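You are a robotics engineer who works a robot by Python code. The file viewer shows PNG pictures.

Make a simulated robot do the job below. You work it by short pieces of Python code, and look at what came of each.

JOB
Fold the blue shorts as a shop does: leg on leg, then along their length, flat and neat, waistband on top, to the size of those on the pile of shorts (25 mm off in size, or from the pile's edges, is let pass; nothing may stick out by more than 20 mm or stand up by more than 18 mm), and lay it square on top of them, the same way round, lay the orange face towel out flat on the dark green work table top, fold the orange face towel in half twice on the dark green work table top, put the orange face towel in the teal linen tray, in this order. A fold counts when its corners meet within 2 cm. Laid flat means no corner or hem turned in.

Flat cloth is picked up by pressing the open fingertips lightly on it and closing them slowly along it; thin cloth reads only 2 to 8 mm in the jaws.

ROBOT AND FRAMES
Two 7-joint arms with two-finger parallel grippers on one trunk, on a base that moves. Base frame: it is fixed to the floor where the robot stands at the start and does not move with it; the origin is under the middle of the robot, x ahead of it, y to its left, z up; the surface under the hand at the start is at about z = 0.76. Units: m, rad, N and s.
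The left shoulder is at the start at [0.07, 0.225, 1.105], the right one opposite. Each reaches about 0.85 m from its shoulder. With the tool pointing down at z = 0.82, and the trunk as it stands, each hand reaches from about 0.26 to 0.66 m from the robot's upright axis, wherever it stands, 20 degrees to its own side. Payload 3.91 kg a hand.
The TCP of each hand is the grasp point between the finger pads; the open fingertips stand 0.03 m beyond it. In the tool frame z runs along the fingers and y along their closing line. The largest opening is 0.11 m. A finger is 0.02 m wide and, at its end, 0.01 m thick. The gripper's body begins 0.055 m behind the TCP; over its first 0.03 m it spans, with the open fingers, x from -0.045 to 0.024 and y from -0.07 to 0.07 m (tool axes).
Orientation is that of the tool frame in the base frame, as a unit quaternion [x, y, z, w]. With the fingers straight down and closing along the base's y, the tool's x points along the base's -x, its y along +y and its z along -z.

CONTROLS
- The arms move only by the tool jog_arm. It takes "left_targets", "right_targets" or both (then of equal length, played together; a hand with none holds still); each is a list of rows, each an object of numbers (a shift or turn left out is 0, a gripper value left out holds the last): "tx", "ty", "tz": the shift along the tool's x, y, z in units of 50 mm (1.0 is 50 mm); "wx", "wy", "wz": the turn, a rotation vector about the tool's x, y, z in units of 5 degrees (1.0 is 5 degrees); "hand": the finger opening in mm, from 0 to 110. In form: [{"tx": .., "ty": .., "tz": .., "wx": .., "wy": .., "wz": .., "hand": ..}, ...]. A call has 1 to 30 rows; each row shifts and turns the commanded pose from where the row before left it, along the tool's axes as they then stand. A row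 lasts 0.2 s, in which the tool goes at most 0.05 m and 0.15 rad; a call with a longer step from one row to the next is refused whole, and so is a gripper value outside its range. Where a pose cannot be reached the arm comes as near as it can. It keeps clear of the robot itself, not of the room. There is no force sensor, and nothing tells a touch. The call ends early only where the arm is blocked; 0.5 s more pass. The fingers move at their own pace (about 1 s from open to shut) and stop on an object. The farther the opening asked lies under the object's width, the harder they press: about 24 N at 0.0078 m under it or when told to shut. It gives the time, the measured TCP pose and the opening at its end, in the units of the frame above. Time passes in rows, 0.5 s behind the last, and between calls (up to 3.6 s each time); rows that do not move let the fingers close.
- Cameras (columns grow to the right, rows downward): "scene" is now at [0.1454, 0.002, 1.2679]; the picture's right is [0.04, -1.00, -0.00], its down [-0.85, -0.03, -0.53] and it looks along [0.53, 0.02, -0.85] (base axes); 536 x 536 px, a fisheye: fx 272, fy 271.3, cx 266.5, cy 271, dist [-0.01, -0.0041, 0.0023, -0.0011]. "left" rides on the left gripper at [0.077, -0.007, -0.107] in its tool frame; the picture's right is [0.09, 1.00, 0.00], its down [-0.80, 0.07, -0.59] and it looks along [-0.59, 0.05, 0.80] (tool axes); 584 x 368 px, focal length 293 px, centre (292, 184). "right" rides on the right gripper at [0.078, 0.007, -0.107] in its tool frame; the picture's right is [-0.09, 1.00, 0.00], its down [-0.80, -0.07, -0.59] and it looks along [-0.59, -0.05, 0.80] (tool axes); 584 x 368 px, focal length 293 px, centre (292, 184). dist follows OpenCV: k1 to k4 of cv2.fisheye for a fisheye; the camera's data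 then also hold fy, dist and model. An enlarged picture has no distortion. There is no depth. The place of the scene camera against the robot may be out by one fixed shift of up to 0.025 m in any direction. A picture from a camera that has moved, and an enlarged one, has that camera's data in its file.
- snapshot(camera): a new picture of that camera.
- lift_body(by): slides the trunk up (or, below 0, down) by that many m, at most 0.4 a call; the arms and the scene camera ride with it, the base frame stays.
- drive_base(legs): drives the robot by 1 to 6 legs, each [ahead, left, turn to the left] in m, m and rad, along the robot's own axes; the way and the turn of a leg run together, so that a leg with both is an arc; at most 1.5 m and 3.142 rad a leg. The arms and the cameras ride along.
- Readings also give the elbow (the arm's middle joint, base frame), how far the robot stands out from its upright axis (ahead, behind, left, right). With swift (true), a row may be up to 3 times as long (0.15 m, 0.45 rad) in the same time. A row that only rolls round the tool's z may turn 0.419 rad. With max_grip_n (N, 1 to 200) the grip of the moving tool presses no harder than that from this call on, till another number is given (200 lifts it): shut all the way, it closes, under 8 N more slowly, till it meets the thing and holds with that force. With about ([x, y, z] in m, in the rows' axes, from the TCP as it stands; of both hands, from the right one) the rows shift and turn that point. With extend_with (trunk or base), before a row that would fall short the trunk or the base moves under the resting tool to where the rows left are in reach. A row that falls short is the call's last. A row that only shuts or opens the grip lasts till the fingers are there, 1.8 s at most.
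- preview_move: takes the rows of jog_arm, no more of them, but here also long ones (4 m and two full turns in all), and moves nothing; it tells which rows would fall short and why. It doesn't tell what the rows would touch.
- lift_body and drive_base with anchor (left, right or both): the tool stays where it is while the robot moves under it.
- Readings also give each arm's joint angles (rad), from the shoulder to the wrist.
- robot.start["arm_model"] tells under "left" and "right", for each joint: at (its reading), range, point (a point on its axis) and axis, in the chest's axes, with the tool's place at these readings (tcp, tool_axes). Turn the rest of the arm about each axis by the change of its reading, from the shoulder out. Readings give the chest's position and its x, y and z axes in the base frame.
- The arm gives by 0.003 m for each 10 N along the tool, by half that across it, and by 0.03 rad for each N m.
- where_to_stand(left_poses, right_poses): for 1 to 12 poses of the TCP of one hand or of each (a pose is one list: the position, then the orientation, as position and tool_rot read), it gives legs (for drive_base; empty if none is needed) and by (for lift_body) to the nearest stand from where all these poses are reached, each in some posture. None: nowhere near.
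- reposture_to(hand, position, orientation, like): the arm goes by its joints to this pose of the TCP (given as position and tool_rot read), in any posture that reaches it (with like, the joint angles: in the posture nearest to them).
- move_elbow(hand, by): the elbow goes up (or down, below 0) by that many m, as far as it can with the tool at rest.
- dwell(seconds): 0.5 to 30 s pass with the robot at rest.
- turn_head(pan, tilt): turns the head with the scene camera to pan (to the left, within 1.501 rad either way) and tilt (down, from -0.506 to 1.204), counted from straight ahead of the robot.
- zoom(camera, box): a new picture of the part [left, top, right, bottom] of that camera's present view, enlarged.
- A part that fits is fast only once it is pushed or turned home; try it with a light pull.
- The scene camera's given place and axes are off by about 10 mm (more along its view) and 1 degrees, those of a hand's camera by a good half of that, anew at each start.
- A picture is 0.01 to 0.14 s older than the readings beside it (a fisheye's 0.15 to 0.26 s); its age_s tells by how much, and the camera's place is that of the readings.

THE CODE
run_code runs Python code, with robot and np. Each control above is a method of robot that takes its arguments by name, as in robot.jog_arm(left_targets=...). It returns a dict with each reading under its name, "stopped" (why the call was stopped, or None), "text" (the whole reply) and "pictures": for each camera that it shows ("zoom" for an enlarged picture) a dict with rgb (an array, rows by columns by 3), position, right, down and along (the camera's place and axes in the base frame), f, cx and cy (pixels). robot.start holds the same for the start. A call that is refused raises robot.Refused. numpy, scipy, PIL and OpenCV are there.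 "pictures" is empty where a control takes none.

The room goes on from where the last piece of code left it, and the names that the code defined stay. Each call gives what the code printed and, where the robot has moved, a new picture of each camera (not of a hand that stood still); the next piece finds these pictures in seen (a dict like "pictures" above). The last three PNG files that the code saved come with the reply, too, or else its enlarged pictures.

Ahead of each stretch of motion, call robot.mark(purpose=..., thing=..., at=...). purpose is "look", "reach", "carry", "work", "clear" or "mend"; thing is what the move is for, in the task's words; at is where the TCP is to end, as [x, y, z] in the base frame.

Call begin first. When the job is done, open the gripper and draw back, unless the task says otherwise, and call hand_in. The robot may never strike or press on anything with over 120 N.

Request:
begin()

```text
The code runs in /workdir/runs/start0.
time_s: 0.0
left_position: [0.5038, 0.0916, 1.1112]
left_tool_rot: [0.0, 1.0, 0.001, 0.0]
left_opening: 0.1098
left_joint angles: [2.539, 0.171, -2.21, 1.368, -1.461, 0.997, 2.499]
left_elbow: [0.2478, 0.2611, 1.3442]
right_position: [0.4168, -0.2986, 1.0282]
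right_tool_rot: [0.0, 1.0, 0.0, -0.001]
right_opening: 0.1098
right_joint angles: [-0.234, 2.391, 0.48, 2.002, -1.281, 0.756, 2.423]
right_elbow: [0.1394, -0.4199, 1.3201]
trunk travel left (down, up): [-0.6, 0.34]
robot x, y, heading: [-0.0007, 0.0016, -0.0]
stands out: [0.555, 0.265, 0.336, 0.505]
chest position: [0.0046, -0.0014, 1.1048]
chest axes: [[1.0, 0.0, -0.0037], [0.0, 1.0, 0.0011], [0.0037, -0.0011, 1.0]]
head pan, tilt: [0.037, 1.005]
at 0 s; pictures: scene, right, left
```

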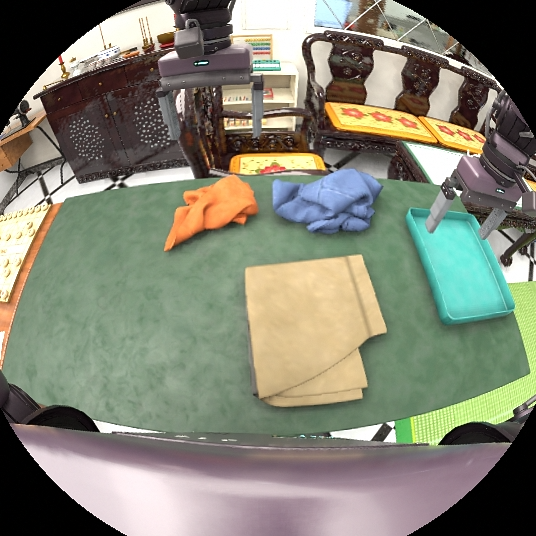

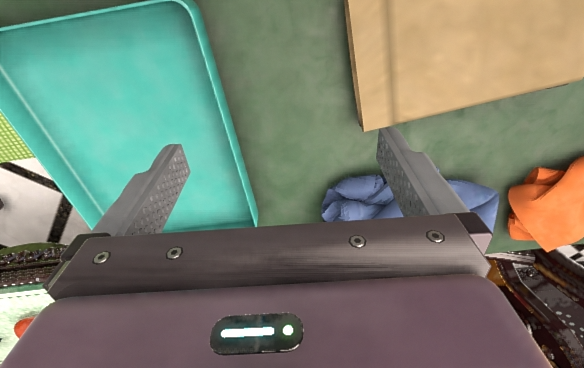

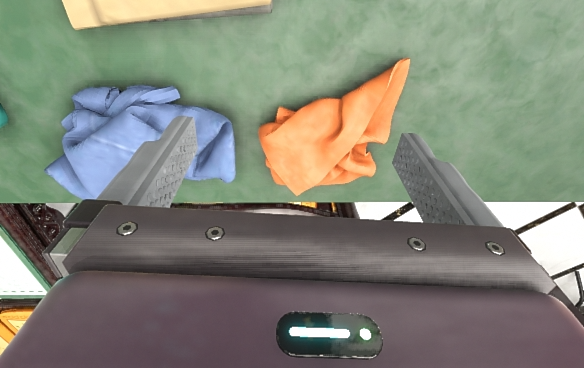

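```python
import numpy as np, cv2
from PIL import Image
print(robot.start.keys())
for k,v in robot.start['pictures'].items():
    print(k,{kk:vv for kk,vv in v.items() if kk!='rgb'})
print(robot.start['arm_model'])
z1=robot.zoom(camera='scene',box=[260,145,400,255])
z2=robot.zoom(camera='scene',box=[225,240,405,420])
z3=robot.zoom(camera='scene',box=[150,160,270,260])
for z in (z1,z2,z3):
    print({kk:(vv if kk!='rgb' else vv.shape) for kk,vv in z['pictures']['zoom'].items()})
```

```text
dict_keys(['stopped', 'text', 'time_s', 'left_position', 'left_tool_rot', 'left_opening', 'left_joint angles', 'left_elbow', 'right_position', 'right_tool_rot', 'right_opening', 'right_joint angles', 'right_elbow', 'trunk travel left (down, up)', 'robot x, y, heading', 'stands out', 'chest position', 'chest axes', 'head pan, tilt', 'pictures', 'arm_model'])
scene {'position': array([0.1454, 0.002 , 1.2679]), 'right': array([ 0.0363, -0.9993, -0.0012]), 'down': array([-0.8456, -0.0301, -0.533 ]), 'along': array([ 0.5326,  0.0203, -0.8461]), 'f': 272.0, 'cx': 266.5, 'cy': 271.0, 'fy': 271.3, 'dist': array([-0.01  , -0.0041,  0.0023, -0.0011]), 'model': 'fisheye', 'age_s': 0.2}
right {'position': array([ 0.3369, -0.2931,  1.1368]), 'right': array([ 8.770e-02,  9.962e-01, -2.000e-04]), 'down': array([ 0.8006, -0.0703,  0.595 ]), 'along': array([ 0.5927, -0.0523, -0.8037]), 'f': 292.9, 'cx': 292.0, 'cy': 184.0, 'age_s': 0.049}
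left {'position': array([0.4269, 0.0839, 1.2187]), 'right': array([-8.790e-02,  9.961e-01,  5.000e-04]), 'down': array([0.8013, 0.0704, 0.5941]), 'along': array([ 0.5917,  0.0526, -0.8044]), 'f': 292.9, 'cx': 292.0, 'cy': 184.0, 'age_s': 0.05}
{'left': {'at': [2.54015, 0.17104, -2.20994, 1.36869, -1.46136, 0.99711, 2.49861], 'range': [[-1.15192, 2.96706], [-0.40143, 2.56563], [-2.56563, 2.56563], [0.03491, 2.51327], [-1.46608, 1.46608], [-2.00713, 2.00713], [-3.00197, 3.00197]], 'point': [[0.066, 0.1562, 0.0003], [0.066, 0.2262, 0.0002], [0.1159, 0.2416, 0.0735], [0.2437, 0.2617, 0.2401], [0.4432, 0.0571, 0.2415], [0.4939, 0.0948, 0.2011], [0.4942, 0.0947, 0.1461]], 'axis': [[0.0, -1.0, 0.0011], [-0.8266, 0.0006, 0.5628], [-0.5546, -0.1711, -0.8143], [0.6063, 0.5872, -0.5363], [-0.4289, -0.3264, -0.8423], [-0.5994, 0.8005, -0.0049], [-0.0066, 0.0012, 1.0]], 'slides': [False, False, False, False, False, False, False], 'tcp': [0.4951, 0.0946, 0.0111], 'tool_axes': [[-1.0, 0.0003, -0.0066], [0.0003, 1.0, -0.0012], [0.0066, -0.0012, -1.0]]}, 'right': {'at': [-0.23422, 2.3904, 0.48084, 2.00189, -1.28125, 0.75555, 2.42234], 'range': [[-1.15192, 2.96706], [-0.40143, 2.56563], [-2.56563, 2.56563], [0.03491, 2.51327], [-1.46608, 1.46608], [-2.00713, 2.00713], [-3.00197, 3.00197]], 'point': [[0.066, -0.1538, 0.0006], [0.066, -0.2238, 0.0007], [0.081, -0.2852, 0.0648], [0.1348, -0.4216, 0.2164], [0.3679, -0.2624, 0.1724], [0.407, -0.2964, 0.1182], [0.4074, -0.2965, 0.0632]], 'axis': [[0.0, -1.0, 0.0011], [-0.9735, 0.0002, 0.2286], [0.167, -0.6818, 0.7122], [-0.312, 0.6487, 0.6942], [0.5426, -0.4781, 0.6906], [0.6584, 0.7527, 0.0037], [0.0076, -0.0017, -1.0]], 'slides': [False, False, False, False, False, False, False], 'tcp': [0.4085, -0.2967, -0.0718], 'tool_axes': [[-1.0, -0.0006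, -0.0076], [-0.0006, 1.0, -0.0017], [0.0076, -0.0017, -1.0]]}}
{'position': array([0.1454, 0.002 , 1.2679]), 'right': array([ 0.0363, -0.9993, -0.0012]), 'down': array([-0.8456, -0.0301, -0.533 ]), 'along': array([ 0.5326,  0.0203, -0.8461]), 'f': 875.2, 'cx': 22.6, 'cy': 536.5, 'age_s': 0.2, 'rgb': (536, 536, 3)}
{'position': array([0.1454, 0.002 , 1.2679]), 'right': array([ 0.0363, -0.9993, -0.0012]), 'down': array([-0.8456, -0.0301, -0.533 ]), 'along': array([ 0.5326,  0.0203, -0.8461]), 'f': 657.8, 'cx': 114.5, 'cy': 83.0, 'age_s': 0.2, 'rgb': (536, 536, 3)}
{'position': array([0.1454, 0.002 , 1.2679]), 'right': array([ 0.0363, -0.9993, -0.0012]), 'down': array([-0.8456, -0.0301, -0.533 ]), 'along': array([ 0.5326,  0.0203, -0.8461]), 'f': 1067.1, 'cx': 521.4, 'cy': 538.6, 'age_s': 0.2, 'rgb': (536, 536, 3)}
at 0 s; pictures: 002_zoom.png, 003_zoom.png, 004_zoom.png
```

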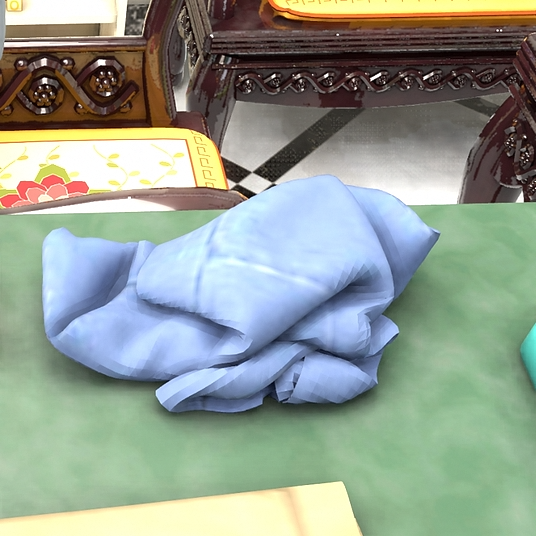

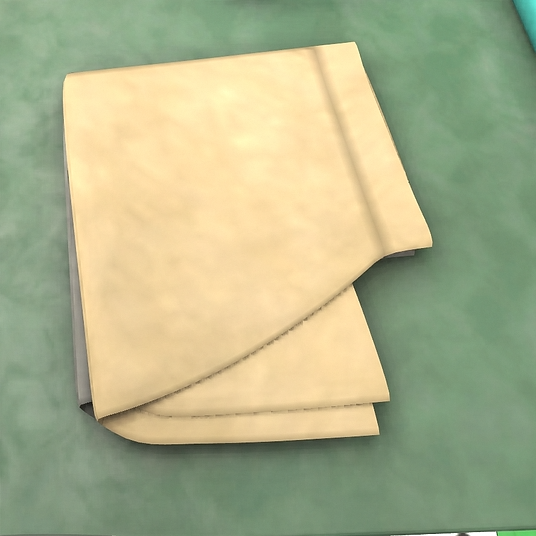

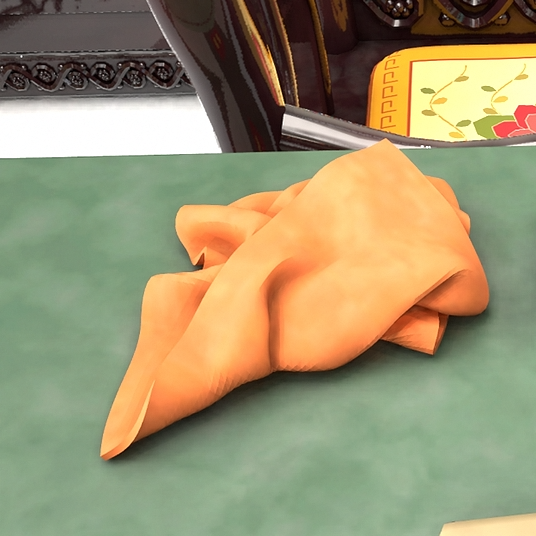

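```python
from scipy.spatial.transform import Rotation as Rot, Slerp
def proj(c,P):
    P=np.asarray(P,float); d=P-c['position']
    x=d@c['right'];y=d@c['down'];z=d@c['along']
    if c.get('model')=='fisheye':
        r=np.hypot(x,y)+1e-12; th=np.arctan2(r,z); k=c['dist']
        td=th*(1+k[0]*th**2+k[1]*th**4+k[2]*th**6+k[3]*th**8)
        return np.stack([c['cx']+c['f']*td*x/r,c['cy']+c['fy']*td*y/r],-1)
    z=np.where(z<1e-4,1e-4,z)
    return np.stack([c['cx']+c['f']*x/z,c['cy']+c['f']*y/z],-1)
def ray(c,u,v):
    if c.get('model')=='fisheye':
        a=(u-c['cx'])/c['f'];b=(v-c['cy'])/c['fy'];td=np.hypot(a,b)+1e-12;th=td;k=c['dist']
        for _ in range(20): th=td/(1+k[0]*th**2+k[1]*th**4+k[2]*th**6+k[3]*th**8)
        d=np.sin(th)*(a/td*c['right']+b/td*c['down'])+np.cos(th)*c['along']
    else:
        d=(u-c['cx'])/c['f']*c['right']+(v-c['cy'])/c['f']*c['down']+c['along']
    return d/np.linalg.norm(d)
def hit(c,u,v,z=0.76):
    d=ray(c,u,v);return c['position']+d*(z-c['position'][2])/d[2]
def tri(*obs):
    A=np.zeros((3,3));b=np.zeros(3)
    for c,u,v in obs:
        d=ray(c,u,v);M=np.eye(3)-np.outer(d,d);A+=M;b+=M@c['position']
    p=np.linalg.solve(A,b)
    e=[np.linalg.norm(np.cross(ray(c,u,v),p-c['position'])) for c,u,v in obs]
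    return p.round(4),np.round(e,4)
def topview(c,z=0.76,xr=(0.15,0.85),yr=(-0.6,0.7),s=900,grid=0.05,name=None):
    H=int((xr[1]-xr[0])*s);W=int((yr[1]-yr[0])*s)
    X,Y=np.meshgrid(xr[1]-np.arange(H)/s,yr[1]-np.arange(W)/s,indexing='ij')
    uv=proj(c,np.stack([X,Y,np.full_like(X,z)],-1)).astype(np.float32)
    im=cv2.remap(np.ascontiguousarray(c['rgb']),uv[...,0],uv[...,1],cv2.INTER_CUBIC)
    if grid:
        ov=im.copy()
        for x in np.arange(np.ceil(xr[0]/grid)*grid,xr[1],grid):
            r=int(round((xr[1]-x)*s));cv2.line(ov,(0,r),(W,r),(255,255,255),1)
        for y in np.arange(np.ceil(yr[0]/grid)*grid,yr[1],grid):
            q=int(round((yr[1]-y)*s));cv2.line(ov,(q,0),(q,H),(255,255,255),1)
        im=cv2.addWeighted(ov,0.25,im,0.75,0)
        for x in np.arange(np.ceil(xr[0]/grid)*grid,xr[1],grid):
            r=int(round((xr[1]-x)*s));cv2.putText(im,'%.2f'%x,(0,r+4),0,0.4,(255,255,0),1)
        for y in np.arange(np.ceil(yr[0]/grid)*grid,yr[1],grid):
            q=int(round((yr[1]-y)*s));cv2.putText(im,'%.2f'%y,(q-16,12),0,0.4,(255,255,0),1)
    if name: Image.fromarray(im).save(name)
    return im
S0=robot.start['pictures']
topview(S0['scene'],name='top.png')
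for n in ('left','right'):
    Image.fromarray(S0[n]['rgb']).resize((1168,736),Image.LANCZOS).save(n+'2.png')
```

```text
at 0 s; pictures: top.png, left2.png, right2.png
```

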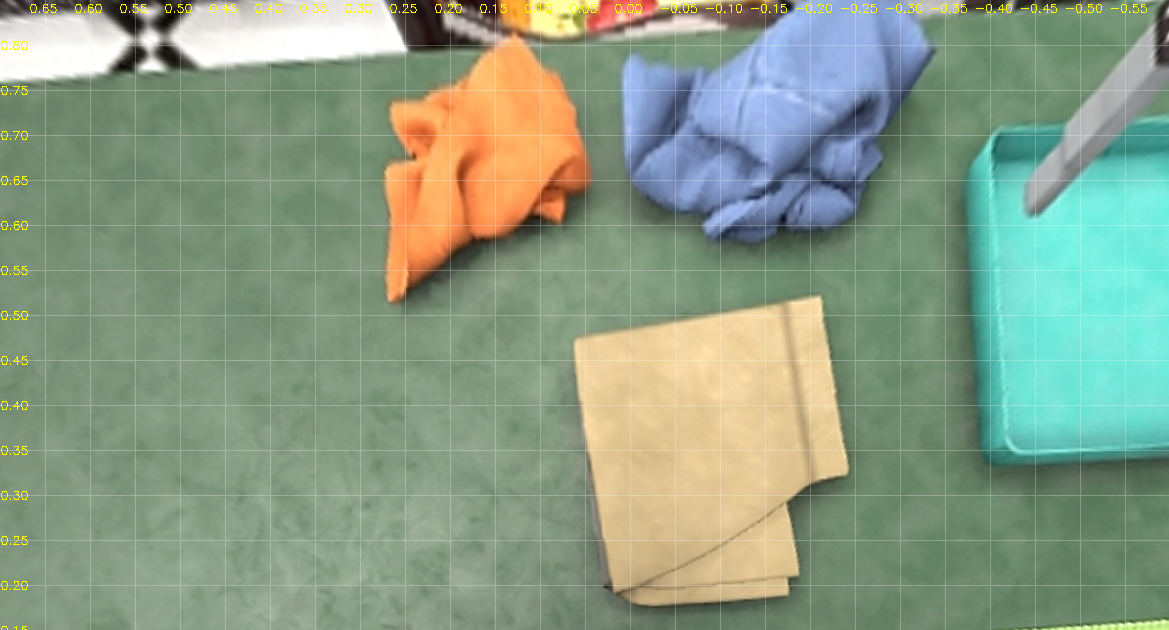

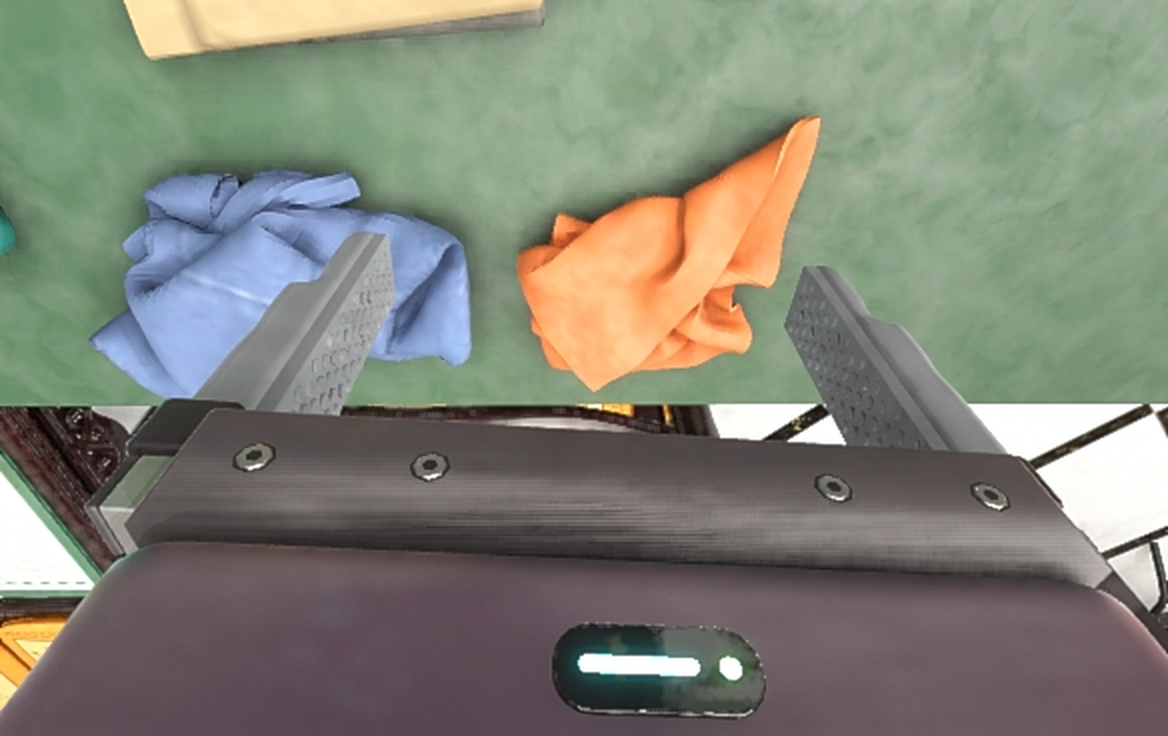

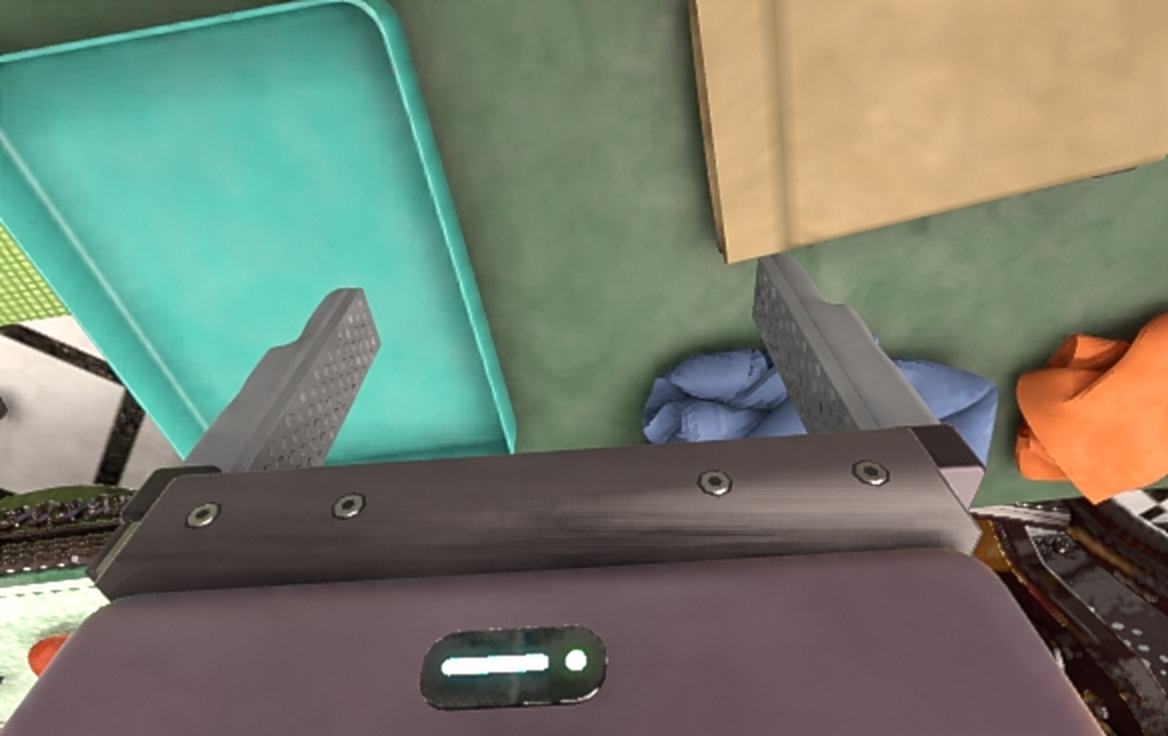

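```python
Z1=z1['pictures']['zoom'];Z2=z2['pictures']['zoom'];Z3=z3['pictures']['zoom']
L,Rr,Sc=S0['left'],S0['right'],S0['scene']
print('pile far right',tri((Z2,355,42),(L,76,29),(Rr,364,131.5)), tri((L,76,29),(Rr,364,131.5)))
print('pile far left',tri((Z2,65,75),(L,271,5)))
print('towel tip',tri((Z3,103,459),(L,409,59)))
print('towel top tip',tri((Z3,385,139),(L,297.5,195.5),(Rr,548,251.5)),tri((L,297.5,195.5),(Rr,548,251.5)))
print('towel tip 3',tri((Z3,434,354),(L,279,107),(Rr,538,167)),tri((L,279,107),(Rr,538,167)))
print('shorts right tip',tri((Z1,439,234),(L,45,171)))
a=robot.zoom(camera='left',box=[35,70,245,210])
b=robot.zoom(camera='right',box=[310,150,430,230])
c=robot.zoom(camera='scene',box=[300,185,390,240])
```

```text
pile far right (array([ 0.5232, -0.2105,  0.7626]), array([0.0051, 0.0018, 0.0065])) (array([ 0.5244, -0.2088,  0.7665]), array([0.0037, 0.0037]))
pile far left (array([0.4691, 0.0597, 0.7647]), array([0.0002, 0.0002]))
towel tip (array([0.5233, 0.2719, 0.7442]), array([0.0006, 0.0006]))
towel top tip (array([0.7737, 0.122 , 0.7891]), array([0.0023, 0.0048, 0.0054])) (array([0.7746, 0.1233, 0.7893]), array([0.005, 0.005]))
towel tip 3 (array([0.6225, 0.0778, 0.74  ]), array([0.0028, 0.0037, 0.0063])) (array([0.6226, 0.0773, 0.7428]), array([0.0049, 0.0049]))
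shorts right tip (array([ 0.7454, -0.3154,  0.7972]), array([0.0013, 0.0013]))
at 0 s; pictures: 005_zoom.png, 006_zoom.png, 007_zoom.png
```

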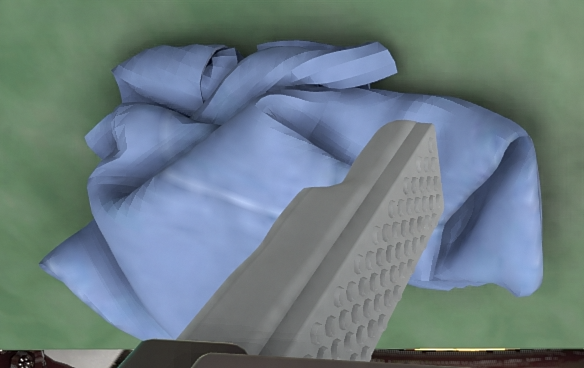

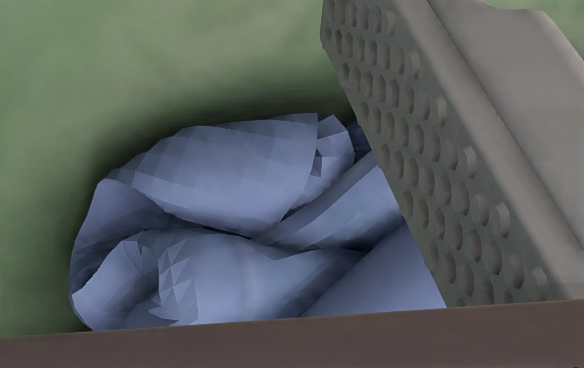

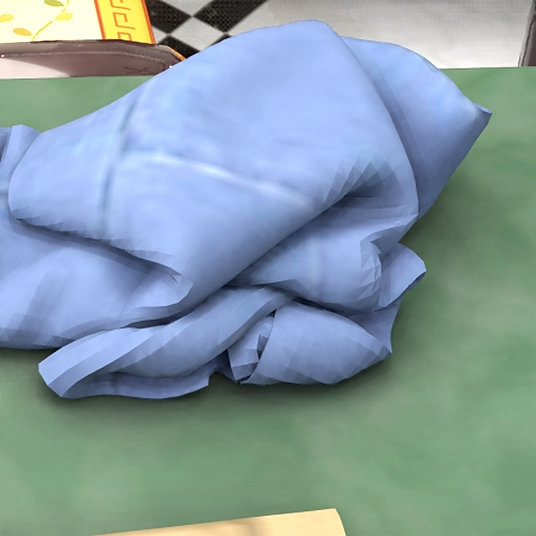

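```python
topview(Sc,z=0.74,xr=(0.0,0.95),yr=(-0.8,1.05),s=650,grid=0.1,name='top.png')
for n,(u,v) in dict(farL=(65,75),farR=(355,42),waistN=(432,246),band=(384,256),nearL=(98,420),leg1=(389,400),leg2=(379,434),leg2L=(140,443),grayL=(80,405)).items():
    print(n,hit(Z2,u,v,0.765).round(3),hit(Z2,u,v,0.755).round(3))
a=robot.zoom(camera='left',box=[50,0,290,60])
b=robot.zoom(camera='scene',box=[235,355,305,415])
```

```text
farL [0.469 0.059 0.765] [0.475 0.061 0.755]
farR [ 0.516 -0.21   0.765] [ 0.523 -0.214  0.755]
waistN [ 0.32  -0.239  0.765] [ 0.324 -0.244  0.755]
band [ 0.311 -0.2    0.765] [ 0.314 -0.204  0.755]
nearL [0.19  0.015 0.765] [0.191 0.016 0.755]
leg1 [ 0.209 -0.185  0.765] [ 0.211 -0.189  0.755]
leg2 [ 0.188 -0.175  0.765] [ 0.189 -0.178  0.755]
leg2L [ 0.177 -0.013  0.765] [ 0.178 -0.014  0.755]
grayL [0.198 0.028 0.765] [0.2   0.029 0.755]
at 0 s; pictures: top.png
```

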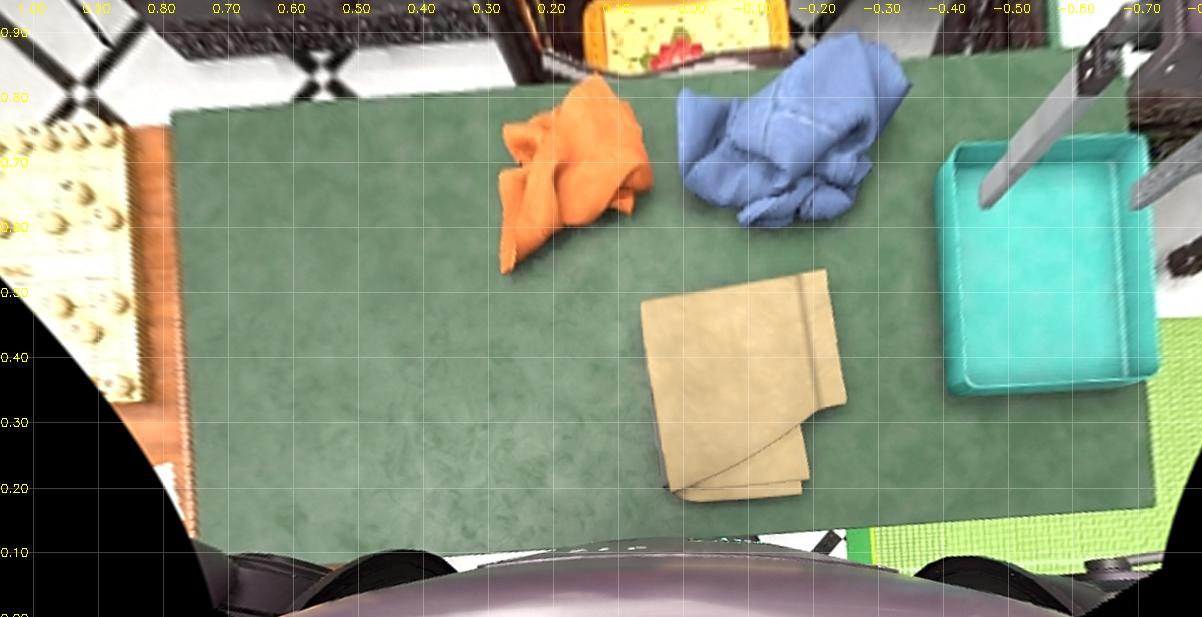

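```python
from scipy.optimize import least_squares
ST=dict(robot.start)
AM=robot.start['arm_model']
CMD={h:[np.array(ST[h+'_position'],float),Rot.from_quat(ST[h+'_tool_rot']),110.0] for h in('left','right')}
def upd(r):
    for k,v in r.items():
        if k not in('pictures','text'): ST[k]=v
    return r
def meas(h): return np.array(ST[h+'_position'],float),Rot.from_quat(ST[h+'_tool_rot'])
def sync(h=None):
    for hh in([h] if h else('left','right')):
        CMD[hh][0],CMD[hh][1]=meas(hh)
R0=Rot.from_quat([0,1,0,0])
def ori(yaw=0,tilt=0,az=None):
    """yaw: turn about vertical (0: closing along y, camera on the robot's side); tilt: fingers lean towards azimuth az (default yaw)"""
    if az is None: az=yaw
    a=np.radians(az); ax=np.array([np.sin(a),-np.cos(a),0])
    return Rot.from_rotvec(ax*np.radians(tilt))*Rot.from_euler('z',yaw,degrees=True)*R0
def tcp_for_tip(p,R,d=0.03): return np.asarray(p,float)-R.apply([0,0,d])
def fk(h,q,chest=None,allp=False):
    m=AM[h];Rm=np.eye(3);t=np.zeros(3);pts=[]
    for i in range(7):
        a=np.array(m['axis'][i]);a=a/np.linalg.norm(a);p=np.array(m['point'][i])
        pts.append(Rm@p+t)
        Ri=Rot.from_rotvec(a*(q[i]-m['at'][i])).as_matrix()
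        t=t+Rm@(p-Ri@p);Rm=Rm@Ri
    P=Rm@np.array(m['tcp'])+t;A=Rm@np.array(m['tool_axes']).T
    cp,cA=chest if chest is not None else (np.array(ST['chest position']),np.array(ST['chest axes']).T)
    if allp: return [cA@x+cp for x in pts]+[cA@P+cp]
    return cA@P+cp,cA@A
def ik(h,p,R,q0=None,chest=None):
    q0=np.array(ST[h+'_joint angles'] if q0 is None else q0,float);rg=np.array(AM[h]['range'])
    lo,hi=rg[:,0]+0.01,rg[:,1]-0.01;q0=np.clip(q0,lo+1e-4,hi-1e-4);Rm=R.as_matrix()
    def f(q):
        P,A=fk(h,q,chest);return np.r_[(P-p)*10,Rot.from_matrix(A@Rm.T).as_rotvec()*2,(q-q0)*0.01]
    s=least_squares(f,q0,bounds=(lo,hi),max_nfev=60)
    return s.x,np.linalg.norm(s.fun[:3])/10,np.linalg.norm(s.fun[3:6])/2
def torows(start,poses):
    p,R=start[0],start[1];rows=[]
    for (p2,R2,g) in poses:
        t=R.inv().apply(p2-p)/0.05;w=np.degrees((R.inv()*R2).as_rotvec())/5
        r=dict(tx=float(t[0]),ty=float(t[1]),tz=float(t[2]),wx=float(w[0]),wy=float(w[1]),wz=float(w[2]))
        if g is not None: r['hand']=float(np.clip(g,0,110))
        rows.append(r);p,R=p2,R2
    return rows
def dense(start,wps,sm=0.04):
    """waypoints (p,R,g) -> dense, corner-rounded path"""
    P=[start[0]];Q=[start[1]];G=[start[2]]
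    for w in wps:
        P.append(np.array(w[0],float) if w[0] is not None else P[-1]);Q.append(w[1] if len(w)>1 and w[1] is not None else Q[-1]);G.append(w[2] if len(w)>2 and w[2] is not None else G[-1])
    return np.array(P),Q,np.array(G,float)
def plan(L=None,R=None,v=0.04,w=0.12,n=None,rnd=0.35,ease=True,start=None):
    hs={h:x for h,x in(('left',L),('right',R)) if x}
    D={h:dense((start or CMD)[h],x) for h,x in hs.items()}
    K=max(len(x) for x in hs.values()); assert all(len(x)==K for x in hs.values())
    vs=np.broadcast_to(v,(K,))
    dur=np.array([max(max(np.linalg.norm(D[h][0][k+1]-D[h][0][k])/vs[k],(D[h][1][k].inv()*D[h][1][k+1]).magnitude()/w) for h in hs) for k in range(K)])
    dur=np.maximum(dur,0.5);T=np.r_[0,np.cumsum(dur)]
    N=n or int(np.ceil(T[-1]))+(1 if ease else 0)
    if ease and N>=4:
        sp=np.ones(N);sp[0]=sp[-1]=0.5
    else: sp=np.ones(N)
    ts=np.cumsum(sp)/sp.sum()*T[-1];ts[-1]=T[-1];out={}
    for h in hs:
        P,Q,G=D[h];sl=Slerp(T,Rot.concatenate(Q));o=[]
        for t in ts:
            p=np.array([np.interp(t,T,P[:,j]) for j in range(3)])
            for k in range(1,K):
                b=rnd*min(dur[k-1],dur[k])
                if b>0 and abs(t-T[k])<b:
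                    s=(t-T[k]+b)/(2*b);a0=P[k]-(P[k]-P[k-1])*b/dur[k-1];a1=P[k]+(P[k+1]-P[k])*b/dur[k]
                    p=(1-s)**2*a0+2*s*(1-s)*P[k]+s*s*a1
            o.append((p,sl(min(t,T[-1])),float(np.interp(t,T,G))))
        out[h]=o
    return out
def preview(pl):
    N=len(next(iter(pl.values())));st=max(1,int(np.ceil(N/30)));idx=list(range(N-1,-1,-st))[::-1]
    r=robot.preview_move(**{h+'_targets':torows(CMD[h],[o[i] for i in idx]) for h,o in pl.items()});print(N,'rows:',r['text'][:900]);return r
def report():
    for h in('left','right'):
        p,R=meas(h);print(h,p.round(4),'err',((p-CMD[h][0])*1000).round(1),'rot err %.1f'%np.degrees((R.inv()*CMD[h][1]).magnitude()),'open',ST[h+'_opening'],'q',np.round(ST[h+'_joint angles'],2))
    print('t',ST['time_s'],'base',ST['robot x, y, heading'],'chest',ST['chest position'])
def run(pl,quiet=False,**kw):
    N=len(next(iter(pl.values())));nch=int(np.ceil(N/30));sz=int(np.ceil(N/nch))
    for i in range(0,N,sz):
        r=upd(robot.jog_arm(**{h+'_targets':torows(CMD[h],o[i:i+sz]) for h,o in pl.items()},**kw))
        for h,o in pl.items():
            e=o[i:i+sz][-1];CMD[h]=[e[0],e[1],e[2] if e[2] is not None else CMD[h][2]]
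        if r['stopped']:
            print('STOPPED',r['stopped']);print(r['text']);report();raise RuntimeError('stopped')
    if not quiet: report()
    return r
for h in('left','right'):
    print(fk(h,ST[h+'_joint angles'])[0],ST[h+'_position'])
pl=plan(R=[([0.67,-0.16,0.98],ori(0,0),110)])
preview(pl);print(ik('right',np.array([0.67,-0.16,0.98]),ori(0,0)))
```

```text
[0.4999654  0.09315671 1.11383672] [0.5038, 0.0916, 1.1112]
[ 0.41271547 -0.298124    1.03107035] [0.4168, -0.2986, 1.0282]
9 rows: right hand would fall short: row 5, 6, 7, 8, 9 (row 5: joint 2, 5 at its end (1 is at the shoulder); short by 0.035 m and 0.0 rad; another posture of the arm reaches the last pose; with extend_with the robot looks for a place from which the rows are in reach)
(array([-1.14192   ,  2.55563   ,  1.25319943,  1.30514483, -1.26703382,
        0.32511635,  2.34039508]), np.float64(0.04874346009431408), np.float64(0.31559745764314584))
at 0 s; pictures: scene
```

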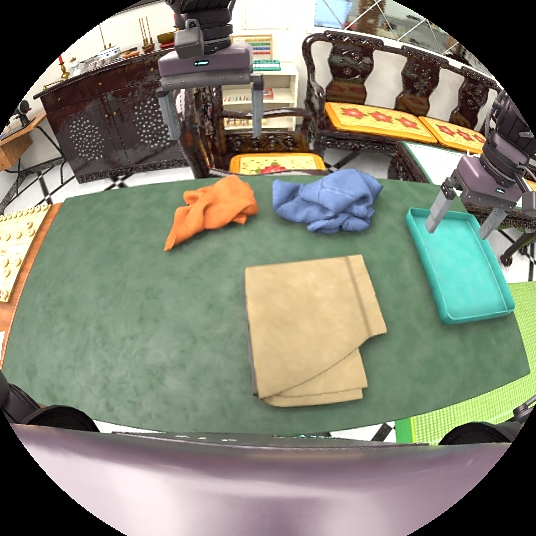

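```python
import time
def _rod(a,t):
    K=np.array([[0,-a[2],a[1]],[a[2],0,-a[0]],[-a[1],a[0],0]]);return np.eye(3)+np.sin(t)*K+(1-np.cos(t))*K@K
AX={h:np.array(AM[h]['axis'])/np.linalg.norm(AM[h]['axis'],axis=1)[:,None] for h in AM}
PT={h:np.array(AM[h]['point']) for h in AM};RG=np.array(AM['left']['range'])
def chest_now(): return (np.array(ST['chest position']),np.array(ST['chest axes']).T)
def chest_at(x,y,z=1.105,yaw=0): return (np.array([x+0.005,y,z]),Rot.from_euler('z',yaw).as_matrix())
def fkj(h,q,chest):
    Rm=chest[1].copy();t=chest[0].copy();pts=np.zeros((7,3));axs=np.zeros((7,3))
    for i in range(7):
        p=PT[h][i];pts[i]=Rm@p+t;axs[i]=Rm@AX[h][i]
        Ri=_rod(AX[h][i],q[i]-AM[h]['at'][i]);t=t+Rm@(p-Ri@p);Rm=Rm@Ri
    P=Rm@np.array(AM[h]['tcp'])+t;A=Rm@np.array(AM[h]['tool_axes']).T
    J=np.vstack([np.cross(axs,P-pts).T,axs.T]);return P,A,J,pts
def ik(h,p,R,q0=None,chest=None,it=60,center=0.0):
    chest=chest or chest_now();q=np.array(ST[h+'_joint angles'] if q0 is None else q0,float);Rm=R.as_matrix();lo,hi=RG[:,0]+0.02,RG[:,1]-0.02
    q=np.clip(q,lo,hi);Wt=np.array([1,1,1,.3,.3,.3])
    for k in range(it):
        P,A,J,_=fkj(h,q,chest);e=np.r_[p-P,Rot.from_matrix(Rm@A.T).as_rotvec()]
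        if np.linalg.norm(e*Wt)<3e-4 and (k>8 or not center): break
        act=np.ones(7)
        for _ in range(3):
            Jw=J*Wt[:,None]*act;Ji=Jw.T@np.linalg.inv(Jw@Jw.T+3e-4*np.eye(6));dq=Ji@(e*Wt)
            if center and k<8:
                m=(q-(lo+hi)/2)/((hi-lo)/2);dq+=(np.eye(7)-Ji@Jw)@(-center*m**5*act)
            bad=((q<=lo+1e-6)&(dq<0))|((q>=hi-1e-6)&(dq>0))
            if not (bad&(act>0)).any(): break
            act[bad]=0
        s=np.abs(dq).max();dq*=min(1,0.35/max(s,1e-9));q=np.clip(q+dq,lo,hi)
    return q,np.linalg.norm(e[:3]),np.linalg.norm(e[3:])
rng=np.random.default_rng(0)
def sols(h,p,R,n=60,chest=None):
    out=[]
    for _ in range(n):
        q,a,b=ik(h,np.array(p),R,rng.uniform(RG[:,0],RG[:,1]),chest,center=0.3)
        if a<0.002 and b<0.01 and all(np.abs(q-o).max()>0.5 for o in out): out.append(q)
    return out
t0=time.time()
for p in([0.67,-0.16,0.98],[0.5,-0.2,0.78],[0.3,-0.25,0.78],[0.5,-0.2,1.3]):
    print(p)
    for q in sorted(sols('right',p,ori(0,0)),key=lambda q:q[0]): print('  ',q.round(2),'elbow',fkj('right',q,chest_now())[3][3].round(2))
print(time.time()-t0)
```

```text
[0.67, -0.16, 0.98]
   [ 1.61 -0.01  0.4   0.05 -1.35 -1.98  1.35] elbow [ 0.37 -0.23  1.13]
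[0.5, -0.2, 0.78]
   [ 1.48  0.72 -1.64  1.59 -1.44 -0.07  2.44] elbow [ 0.31 -0.41  1.08]
   [ 1.94  0.57 -2.31  1.69 -1.01  0.25  2.64] elbow [ 0.32 -0.37  1.19]
[0.3, -0.25, 0.78]
   [-0.87  2.15  0.48  2.42 -0.99 -0.09  2.77] elbow [ 0.21 -0.47  1.2 ]
   [ 1.37  1.26 -1.63  2.39 -1.45 -0.22  2.68] elbow [ 0.18 -0.51  1.08]
   [ 1.96  1.18 -2.28  2.4  -1.23 -0.15  2.72] elbow [ 0.19 -0.5   1.14]
[0.5, -0.2, 1.3]
3.1942403316497803
at 0 s; pictures: none, as the robot has not moved
```

```python
QN=np.array([1.9,0.6,-2.2,1.7,-1.1,0.25,2.6])
def reachmap(h,z,Rf,chest,xs=np.arange(0.85,0.05,-0.05),ys=np.arange(0.4,-0.71,-0.1),q0=QN):
    print('      '+' '.join('%4.1f'%y for y in ys))
    for x in xs:
        s=''
        for y in ys:
            R=Rf(x,y);p=tcp_for_tip([x,y,z],R);q,a,b=ik(h,p,R,q0,chest,it=30)
            s+='   # ' if a<0.002 and b<0.015 else '   . '
        print('%5.2f '%x+s)
for tz in (1.105,1.25):
  for tilt in (0,30):
    print('trunk',tz,'tilt',tilt);reachmap('right',0.74,lambda x,y:ori(0,tilt),chest_at(0,0,tz))
```

```text
trunk 1.105 tilt 0
       0.4  0.3  0.2  0.1  0.0 -0.1 -0.2 -0.3 -0.4 -0.5 -0.6 -0.7
 0.85    .    .    .    .    .    .    .    .    .    .    .    . 
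 0.80    .    .    .    .    .    .    .    .    .    .    .    . 
 0.75    .    .    .    .    .    .    .    .    .    .    .    . 
 0.70    .    .    .    .    .    .    .    .    .    .    .    . 
 0.65    .    .    .    .    .    #    #    #    #    .    .    . 
 0.60    .    .    .    .    #    #    #    #    #    #    .    . 
 0.55    .    .    .    #    #    #    #    #    #    #    #    . 
 0.50    .    .    .    #    #    #    #    #    #    #    #    . 
 0.45    .    .    .    #    #    #    #    #    #    #    #    # 
 0.40    .    .    .    .    .    #    #    #    #    #    #    # 
 0.35    .    .    .    .    .    .    #    #    #    #    #    # 
 0.30    .    .    .    .    .    .    #    #    #    #    #    # 
 0.25    .    .    .    .    .    .    .    #    #    #    #    # 
 0.20    .    .    .    .    .    .    .    .    #    #    #    # 
 0.15    .    .    .    .    .    .    .    .    #    #    #    # 
 0.10    .    .    .    .    .    .    .    .    .    #    #    # 
trunk 1.105 tilt 30
       0.4  0.3  0.2  0.1  0.0 -0.1 -0.2 -0.3 -0.4 -0.5 -0.6 -0.7
 0.85    .    .    .    .    .    .    .    .    .    .    .    . 
 0.80    .    .    .    .    .    .    #    #    .    .    .    . 
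 0.75    .    .    .    .    #    #    #    #    #    #    .    . 
 0.70    .    .    .    #    #    #    #    #    #    #    .    . 
 0.65    .    .    .    #    #    #    #    #    #    #    #    . 
 0.60    .    .    #    #    #    #    #    #    #    #    #    # 
 0.55    .    .    #    #    #    #    #    #    #    #    #    # 
 0.50    .    .    #    #    #    #    #    #    #    #    #    # 
 0.45    .    .    .    .    .    #    #    #    #    #    #    # 
 0.40    .    .    .    .    .    .    #    #    #    #    #    # 
 0.35    .    .    .    .    .    .    #    #    #    #    #    # 
 0.30    .    .    #    #    #    .    .    .    #    #    #    # 
 0.25    .    .    #    #    #    .    .    .    #    #    #    # 
 0.20    .    .    #    .    #    .    .    .    .    #    #    # 
 0.15    .    .    .    .    .    .    .    .    .    #    #    # 
 0.10    .    .    .    .    .    .    .    .    #    #    #    # 
trunk 1.25 tilt 0
       0.4  0.3  0.2  0.1  0.0 -0.1 -0.2 -0.3 -0.4 -0.5 -0.6 -0.7
 0.85    .    .    .    .    .    .    .    .    .    .    .    . 
 0.80    .    .    .    .    .    .    .    .    .    .    .    . 
 0.75    .    .    .    .    .    .    .    .    .    .    .    . 
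 0.70    .    .    .    .    .    .    .    .    .    .    .    . 
 0.65    .    .    .    .    .    .    .    .    .    .    .    . 
 0.60    .    .    .    .    .    #    #    #    #    .    .    . 
 0.55    .    .    .    .    #    #    #    #    #    #    .    . 
 0.50    .    .    .    #    #    #    #    #    #    #    #    . 
 0.45    .    .    .    #    #    #    #    #    #    #    #    . 
 0.40    .    .    .    #    #    #    #    #    #    #    #    # 
 0.35    .    .    #    #    #    #    #    #    #    #    #    # 
 0.30    .    .    #    #    #    #    #    #    #    #    #    # 
 0.25    .    .    #    .    .    #    #    #    #    #    #    # 
 0.20    .    .    .    .    .    #    #    #    #    #    #    # 
 0.15    .    .    .    .    .    #    #    #    #    #    #    # 
 0.10    .    .    .    .    .    #    #    #    #    #    #    # 
trunk 1.25 tilt 30
       0.4  0.3  0.2  0.1  0.0 -0.1 -0.2 -0.3 -0.4 -0.5 -0.6 -0.7
 0.85    .    .    .    .    .    .    .    .    .    .    .    . 
 0.80    .    .    .    .    .    .    .    .    .    .    .    . 
 0.75    .    .    .    .    .    .    #    #    .    .    .    . 
 0.70    .    .    .    .    #    #    #    #    #    .    .    . 
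 0.65    .    .    .    #    #    #    #    #    #    #    .    . 
 0.60    .    .    .    #    #    #    #    #    #    #    #    . 
 0.55    .    .    .    #    #    #    #    #    #    #    #    . 
 0.50    .    .    #    #    #    #    #    #    #    #    #    # 
 0.45    .    .    #    #    #    #    #    #    #    #    #    # 
 0.40    .    .    #    #    #    #    #    #    #    #    #    # 
 0.35    .    .    #    #    #    #    #    #    #    #    #    # 
 0.30    .    .    #    #    #    #    #    #    #    #    #    # 
 0.25    .    .    #    #    #    #    #    #    #    #    #    # 
 0.20    .    .    #    #    #    #    .    #    #    #    #    # 
 0.15    .    .    #    #    #    #    .    #    #    #    #    # 
 0.10    .    .    #    #    #    #    .    #    #    .    #    #
at 0 s; pictures: none, as the robot has not moved
```

```python
p=np.array([0.665,-0.16,0.97]);R=ori(180,25,0)
q,a,b=ik('right',p,R,[1.9,0.6,-2.2,1.3,-1.1,0.25,-0.5],center=0.3);print(q.round(2),a,b)
def repost(h,p,R,q=None):
    kw={} if q is None else dict(like=[float(x) for x in q])
    r=upd(robot.reposture_to(hand=h,position=[float(x) for x in p],orientation=[float(x) for x in R.as_quat()],**kw))
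    CMD[h][0],CMD[h][1]=np.array(p,float),R
    print(r['stopped']);report();return r
if a<0.002:
    robot.mark(purpose='reach',thing='blue shorts',at=list(map(float,p)))
    r=repost('right',p,R,q)
```

```text
[ 2.01  0.44 -1.96  1.28 -1.19  0.11 -0.71] 1.370853307235719e-06 5.50067882477991e-06
None
left [0.5038 0.0921 1.1112] err [0.  0.5 0. ] rot err 0.1 open 0.1098 q [ 2.55  0.17 -2.22  1.36 -1.47  1.    2.49]
right [ 0.6629 -0.1597  0.9694] err [-2.1  0.3 -0.6] rot err 0.3 open 0.1098 q [ 1.99  0.46 -1.91  1.3  -1.23  0.08 -0.72]
t 5.6 base [-0.0007, 0.0016, -0.0] chest [0.005, -0.0012, 1.1021]
at 6 s; pictures: scene, right
```

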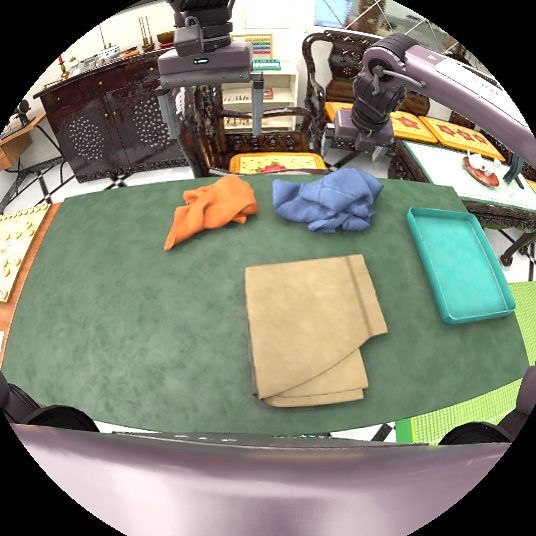

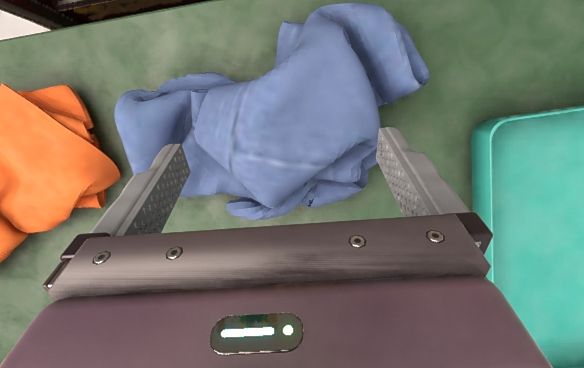

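```python
P1=dict(seen)
def zm(cam,box,name=None,scale=2,enh=False):
    z=robot.zoom(camera=cam,box=[int(b) for b in box])['pictures']['zoom']
    if name:
        im=z['rgb']
        if enh:
            lab=cv2.cvtColor(np.ascontiguousarray(im),cv2.COLOR_RGB2LAB);lab[...,0]=cv2.createCLAHE(3.0,(4,4)).apply(lab[...,0]);im=cv2.cvtColor(lab,cv2.COLOR_LAB2RGB)
        Image.fromarray(im).resize((int(im.shape[1]*scale),int(im.shape[0]*scale)),Image.BICUBIC).save(name)
    return z
A=zm('right',[100,0,450,225],'a.png',enh=True)
B=zm('right',[105,60,305,200],'b.png',enh=True)
C=zm('right',[260,0,440,115],'c.png',enh=True)
```

```text
at 6 s; pictures: a.png, b.png, c.png
```

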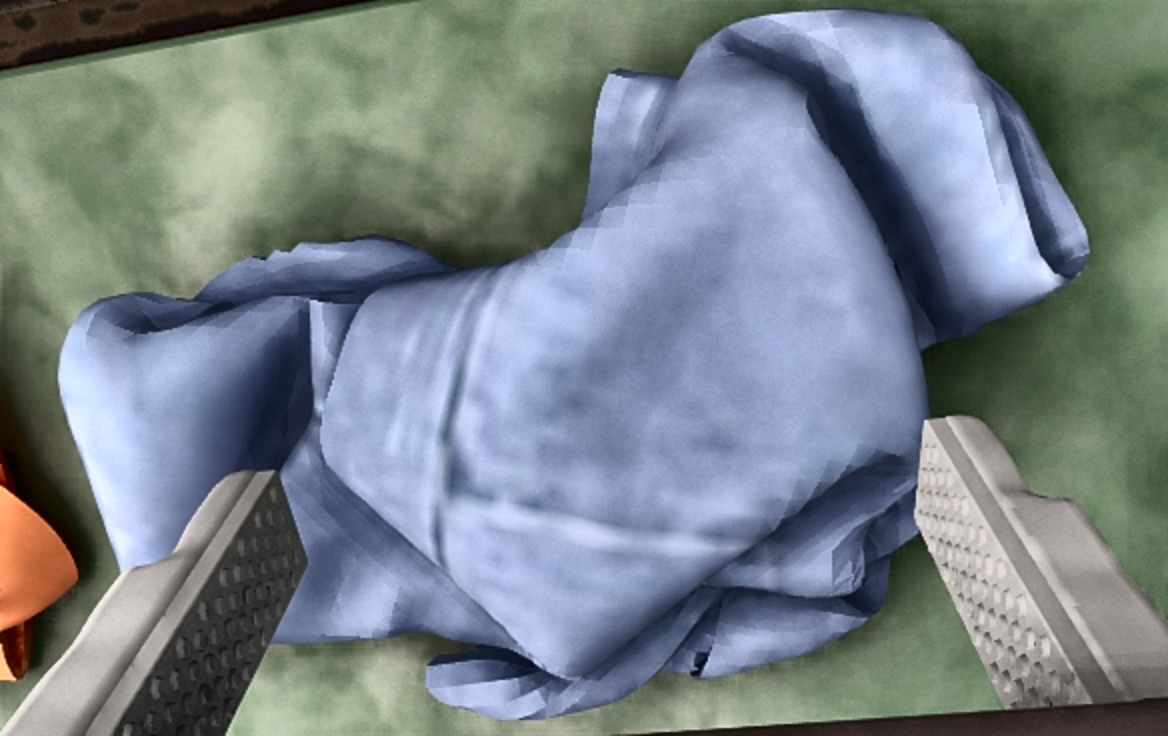

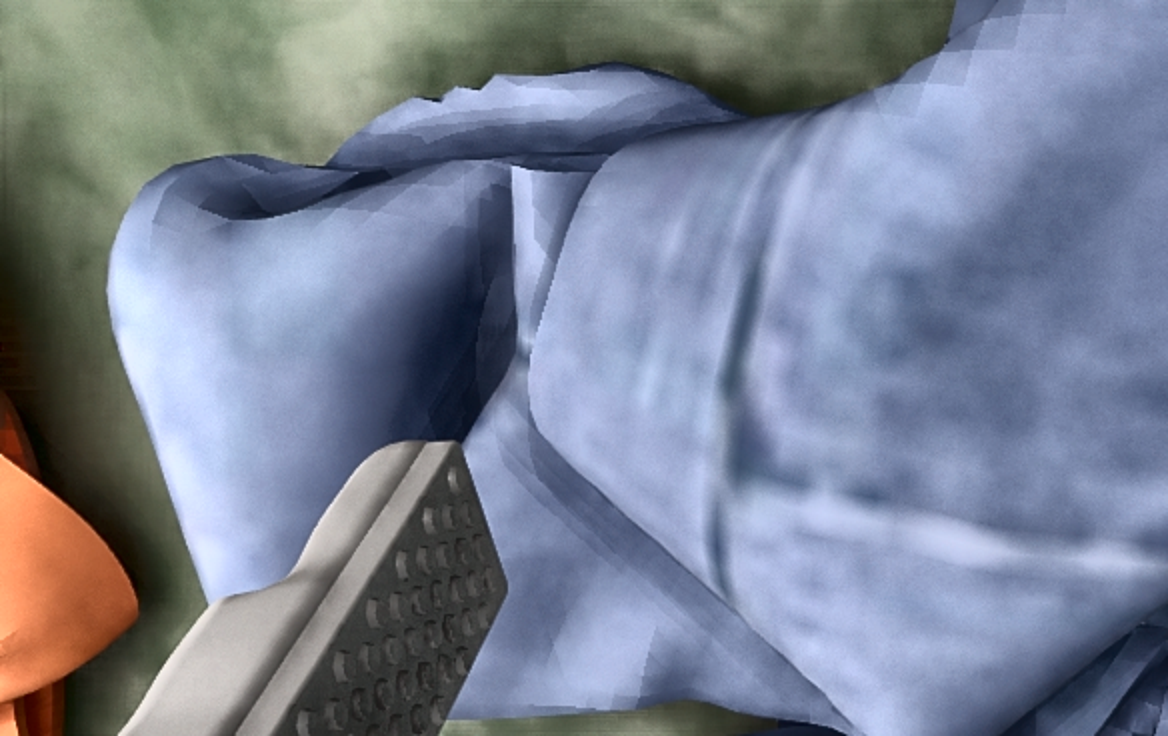

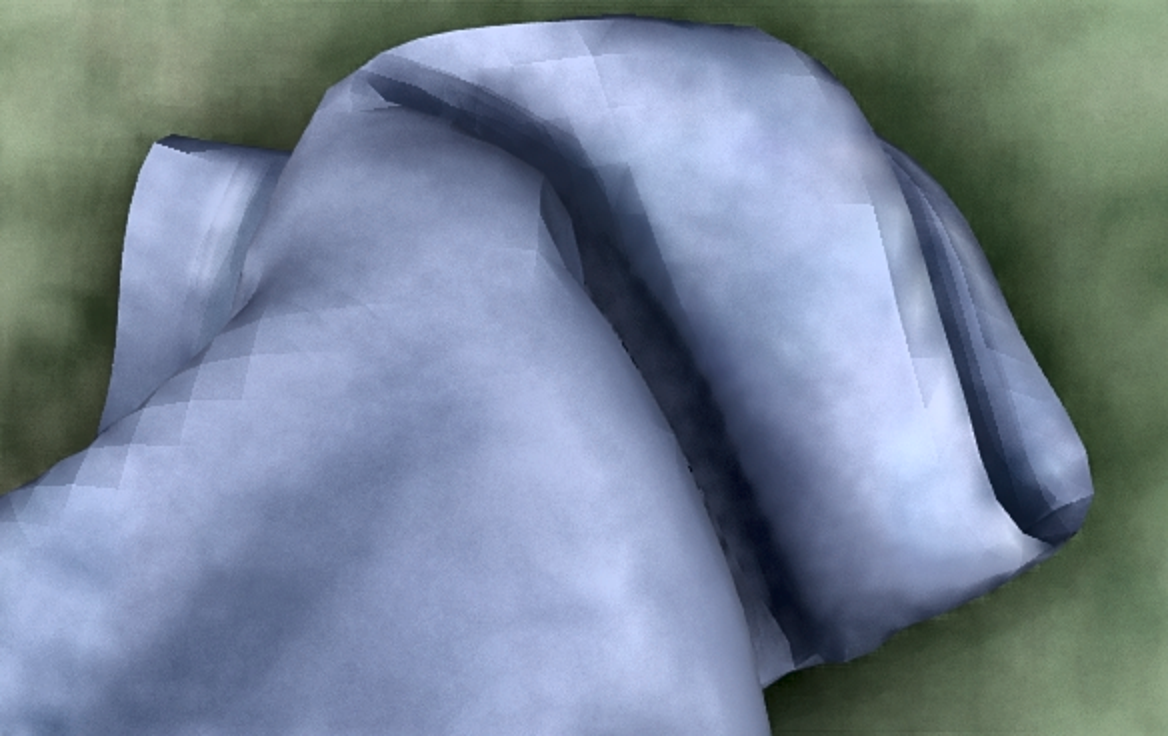

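```python
def green(im):
    h=cv2.cvtColor(np.ascontiguousarray(im),cv2.COLOR_RGB2HSV)
    return ((h[...,0]>38)&(h[...,0]<80)&(h[...,1]>25)&(h[...,1]<140)&(h[...,2]>50)).astype(np.uint8)
XR,YR,SS=(0.1,0.9),(-0.75,0.8),500
def hp(c,z):
    im=topview(c,z,XR,YR,SS,0);m=cv2.erode(cv2.morphologyEx(green(im),cv2.MORPH_CLOSE,np.ones((3,3))),np.ones((9,9))).astype(np.float32)
    g=np.log(im.astype(np.float32).mean(-1)+5)
    bl=lambda s:cv2.GaussianBlur(g*m,(0,0),s)/(cv2.GaussianBlur(m,(0,0),s)+1e-4)
    return (bl(1.2)-bl(6))*m,m
def matches(c1,c2,z,hw=20,sr=14,step=20,th=0.6):
    a,ma=hp(c1,z);b,mb=hp(c2,z);out=[]
    for r in range(hw+sr,a.shape[0]-hw-sr,step):
        for q in range(hw+sr,a.shape[1]-hw-sr,step):
            if ma[r-hw:r+hw+1,q-hw:q+hw+1].mean()<0.85 or mb[r-hw:r+hw+1,q-hw:q+hw+1].mean()<0.8: continue
            m=cv2.matchTemplate(b[r-hw-sr:r+hw+sr+1,q-hw-sr:q+hw+sr+1],a[r-hw:r+hw+1,q-hw:q+hw+1],cv2.TM_CCOEFF_NORMED)
            i,j=np.unravel_index(m.argmax(),m.shape)
            if m[i,j]<th or i in(0,2*sr) or j in(0,2*sr): continue
            di=0.5*(m[i-1,j]-m[i+1,j])/(m[i-1,j]-2*m[i,j]+m[i+1,j]);dj=0.5*(m[i,j-1]-m[i,j+1])/(m[i,j-1]-2*m[i,j]+m[i,j+1])
            p1=np.array([XR[1]-r/SS,YR[1]-q/SS,z]);p2=np.array([XR[1]-(r+i+di-sr)/SS,YR[1]-(q+j+dj-sr)/SS,z])
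            out.append((proj(c1,p1),proj(c2,p2),m[i,j],p1,p2))
    return out
VIEWS=[('scene',Sc),('left',L),('right',Rr),('right',P1['right'])]
MM=[]
for i in range(4):
    for j in range(i+1,4):
        m=matches(VIEWS[i][1],VIEWS[j][1],0.745);print(i,j,len(m))
        for x in m[::max(1,len(m)//5)]: print('   ',x[3][:2].round(2),((x[4]-x[3])[:2]*1000).round(1),round(float(x[2]),2))
        MM+=[(i,j,x[0],x[1]) for x in m]
FL=zm('left',[150,100,450,200],'a.png');FR=zm('right',[140,110,440,200],'b.png');FS=zm('scene',[145,60,275,150],'c.png',1.6)
```

```text
0 1 33
    [0.71 0.61] [-7. -4.] 0.84
    [0.67 0.53] [-6.7 -3.2] 0.71
    [0.59 0.01] [-1.8  2.5] 0.85
    [0.55 0.01] [2.6 0.1] 0.92
    [0.51 0.37] [-1.9 -2.5] 0.61
    [0.47 0.45] [-2.4 -4. ] 0.69
0 2 19
    [ 0.67 -0.35] [13.5 -3.4] 0.8
    [0.59 0.01] [ 6.3 -8.3] 0.83
    [ 0.59 -0.35] [15.  -4.2] 0.92
    [ 0.55 -0.03] [10.6 -9.4] 0.8
    [ 0.55 -0.35] [14.6 -4.3] 0.92
    [ 0.47 -0.31] [15.5 -6. ] 0.81
    [ 0.43 -0.35] [13.5 -3.7] 0.82
0 3 2
    [ 0.75 -0.39] [-3.8 23.1] 0.8
    [ 0.71 -0.35] [-4.9 19.6] 0.63
1 2 8
    [ 0.63 -0.31] [ 7.6 -0.3] 0.6
    [0.59 0.05] [  9.2 -10.9] 0.82
    [0.59 0.01] [ 7.6 -9.8] 0.88
    [ 0.59 -0.03] [ 8.2 -9.8] 0.81
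    [ 0.59 -0.31] [ 6.3 -3.3] 0.73
    [0.55 0.05] [  8.8 -10.9] 0.9
    [0.55 0.01] [ 8.5 -9.8] 0.9
    [ 0.55 -0.03] [ 9.1 -8.8] 0.77
1 3 0
2 3 0
at 6 s; pictures: a.png, b.png, c.png
```

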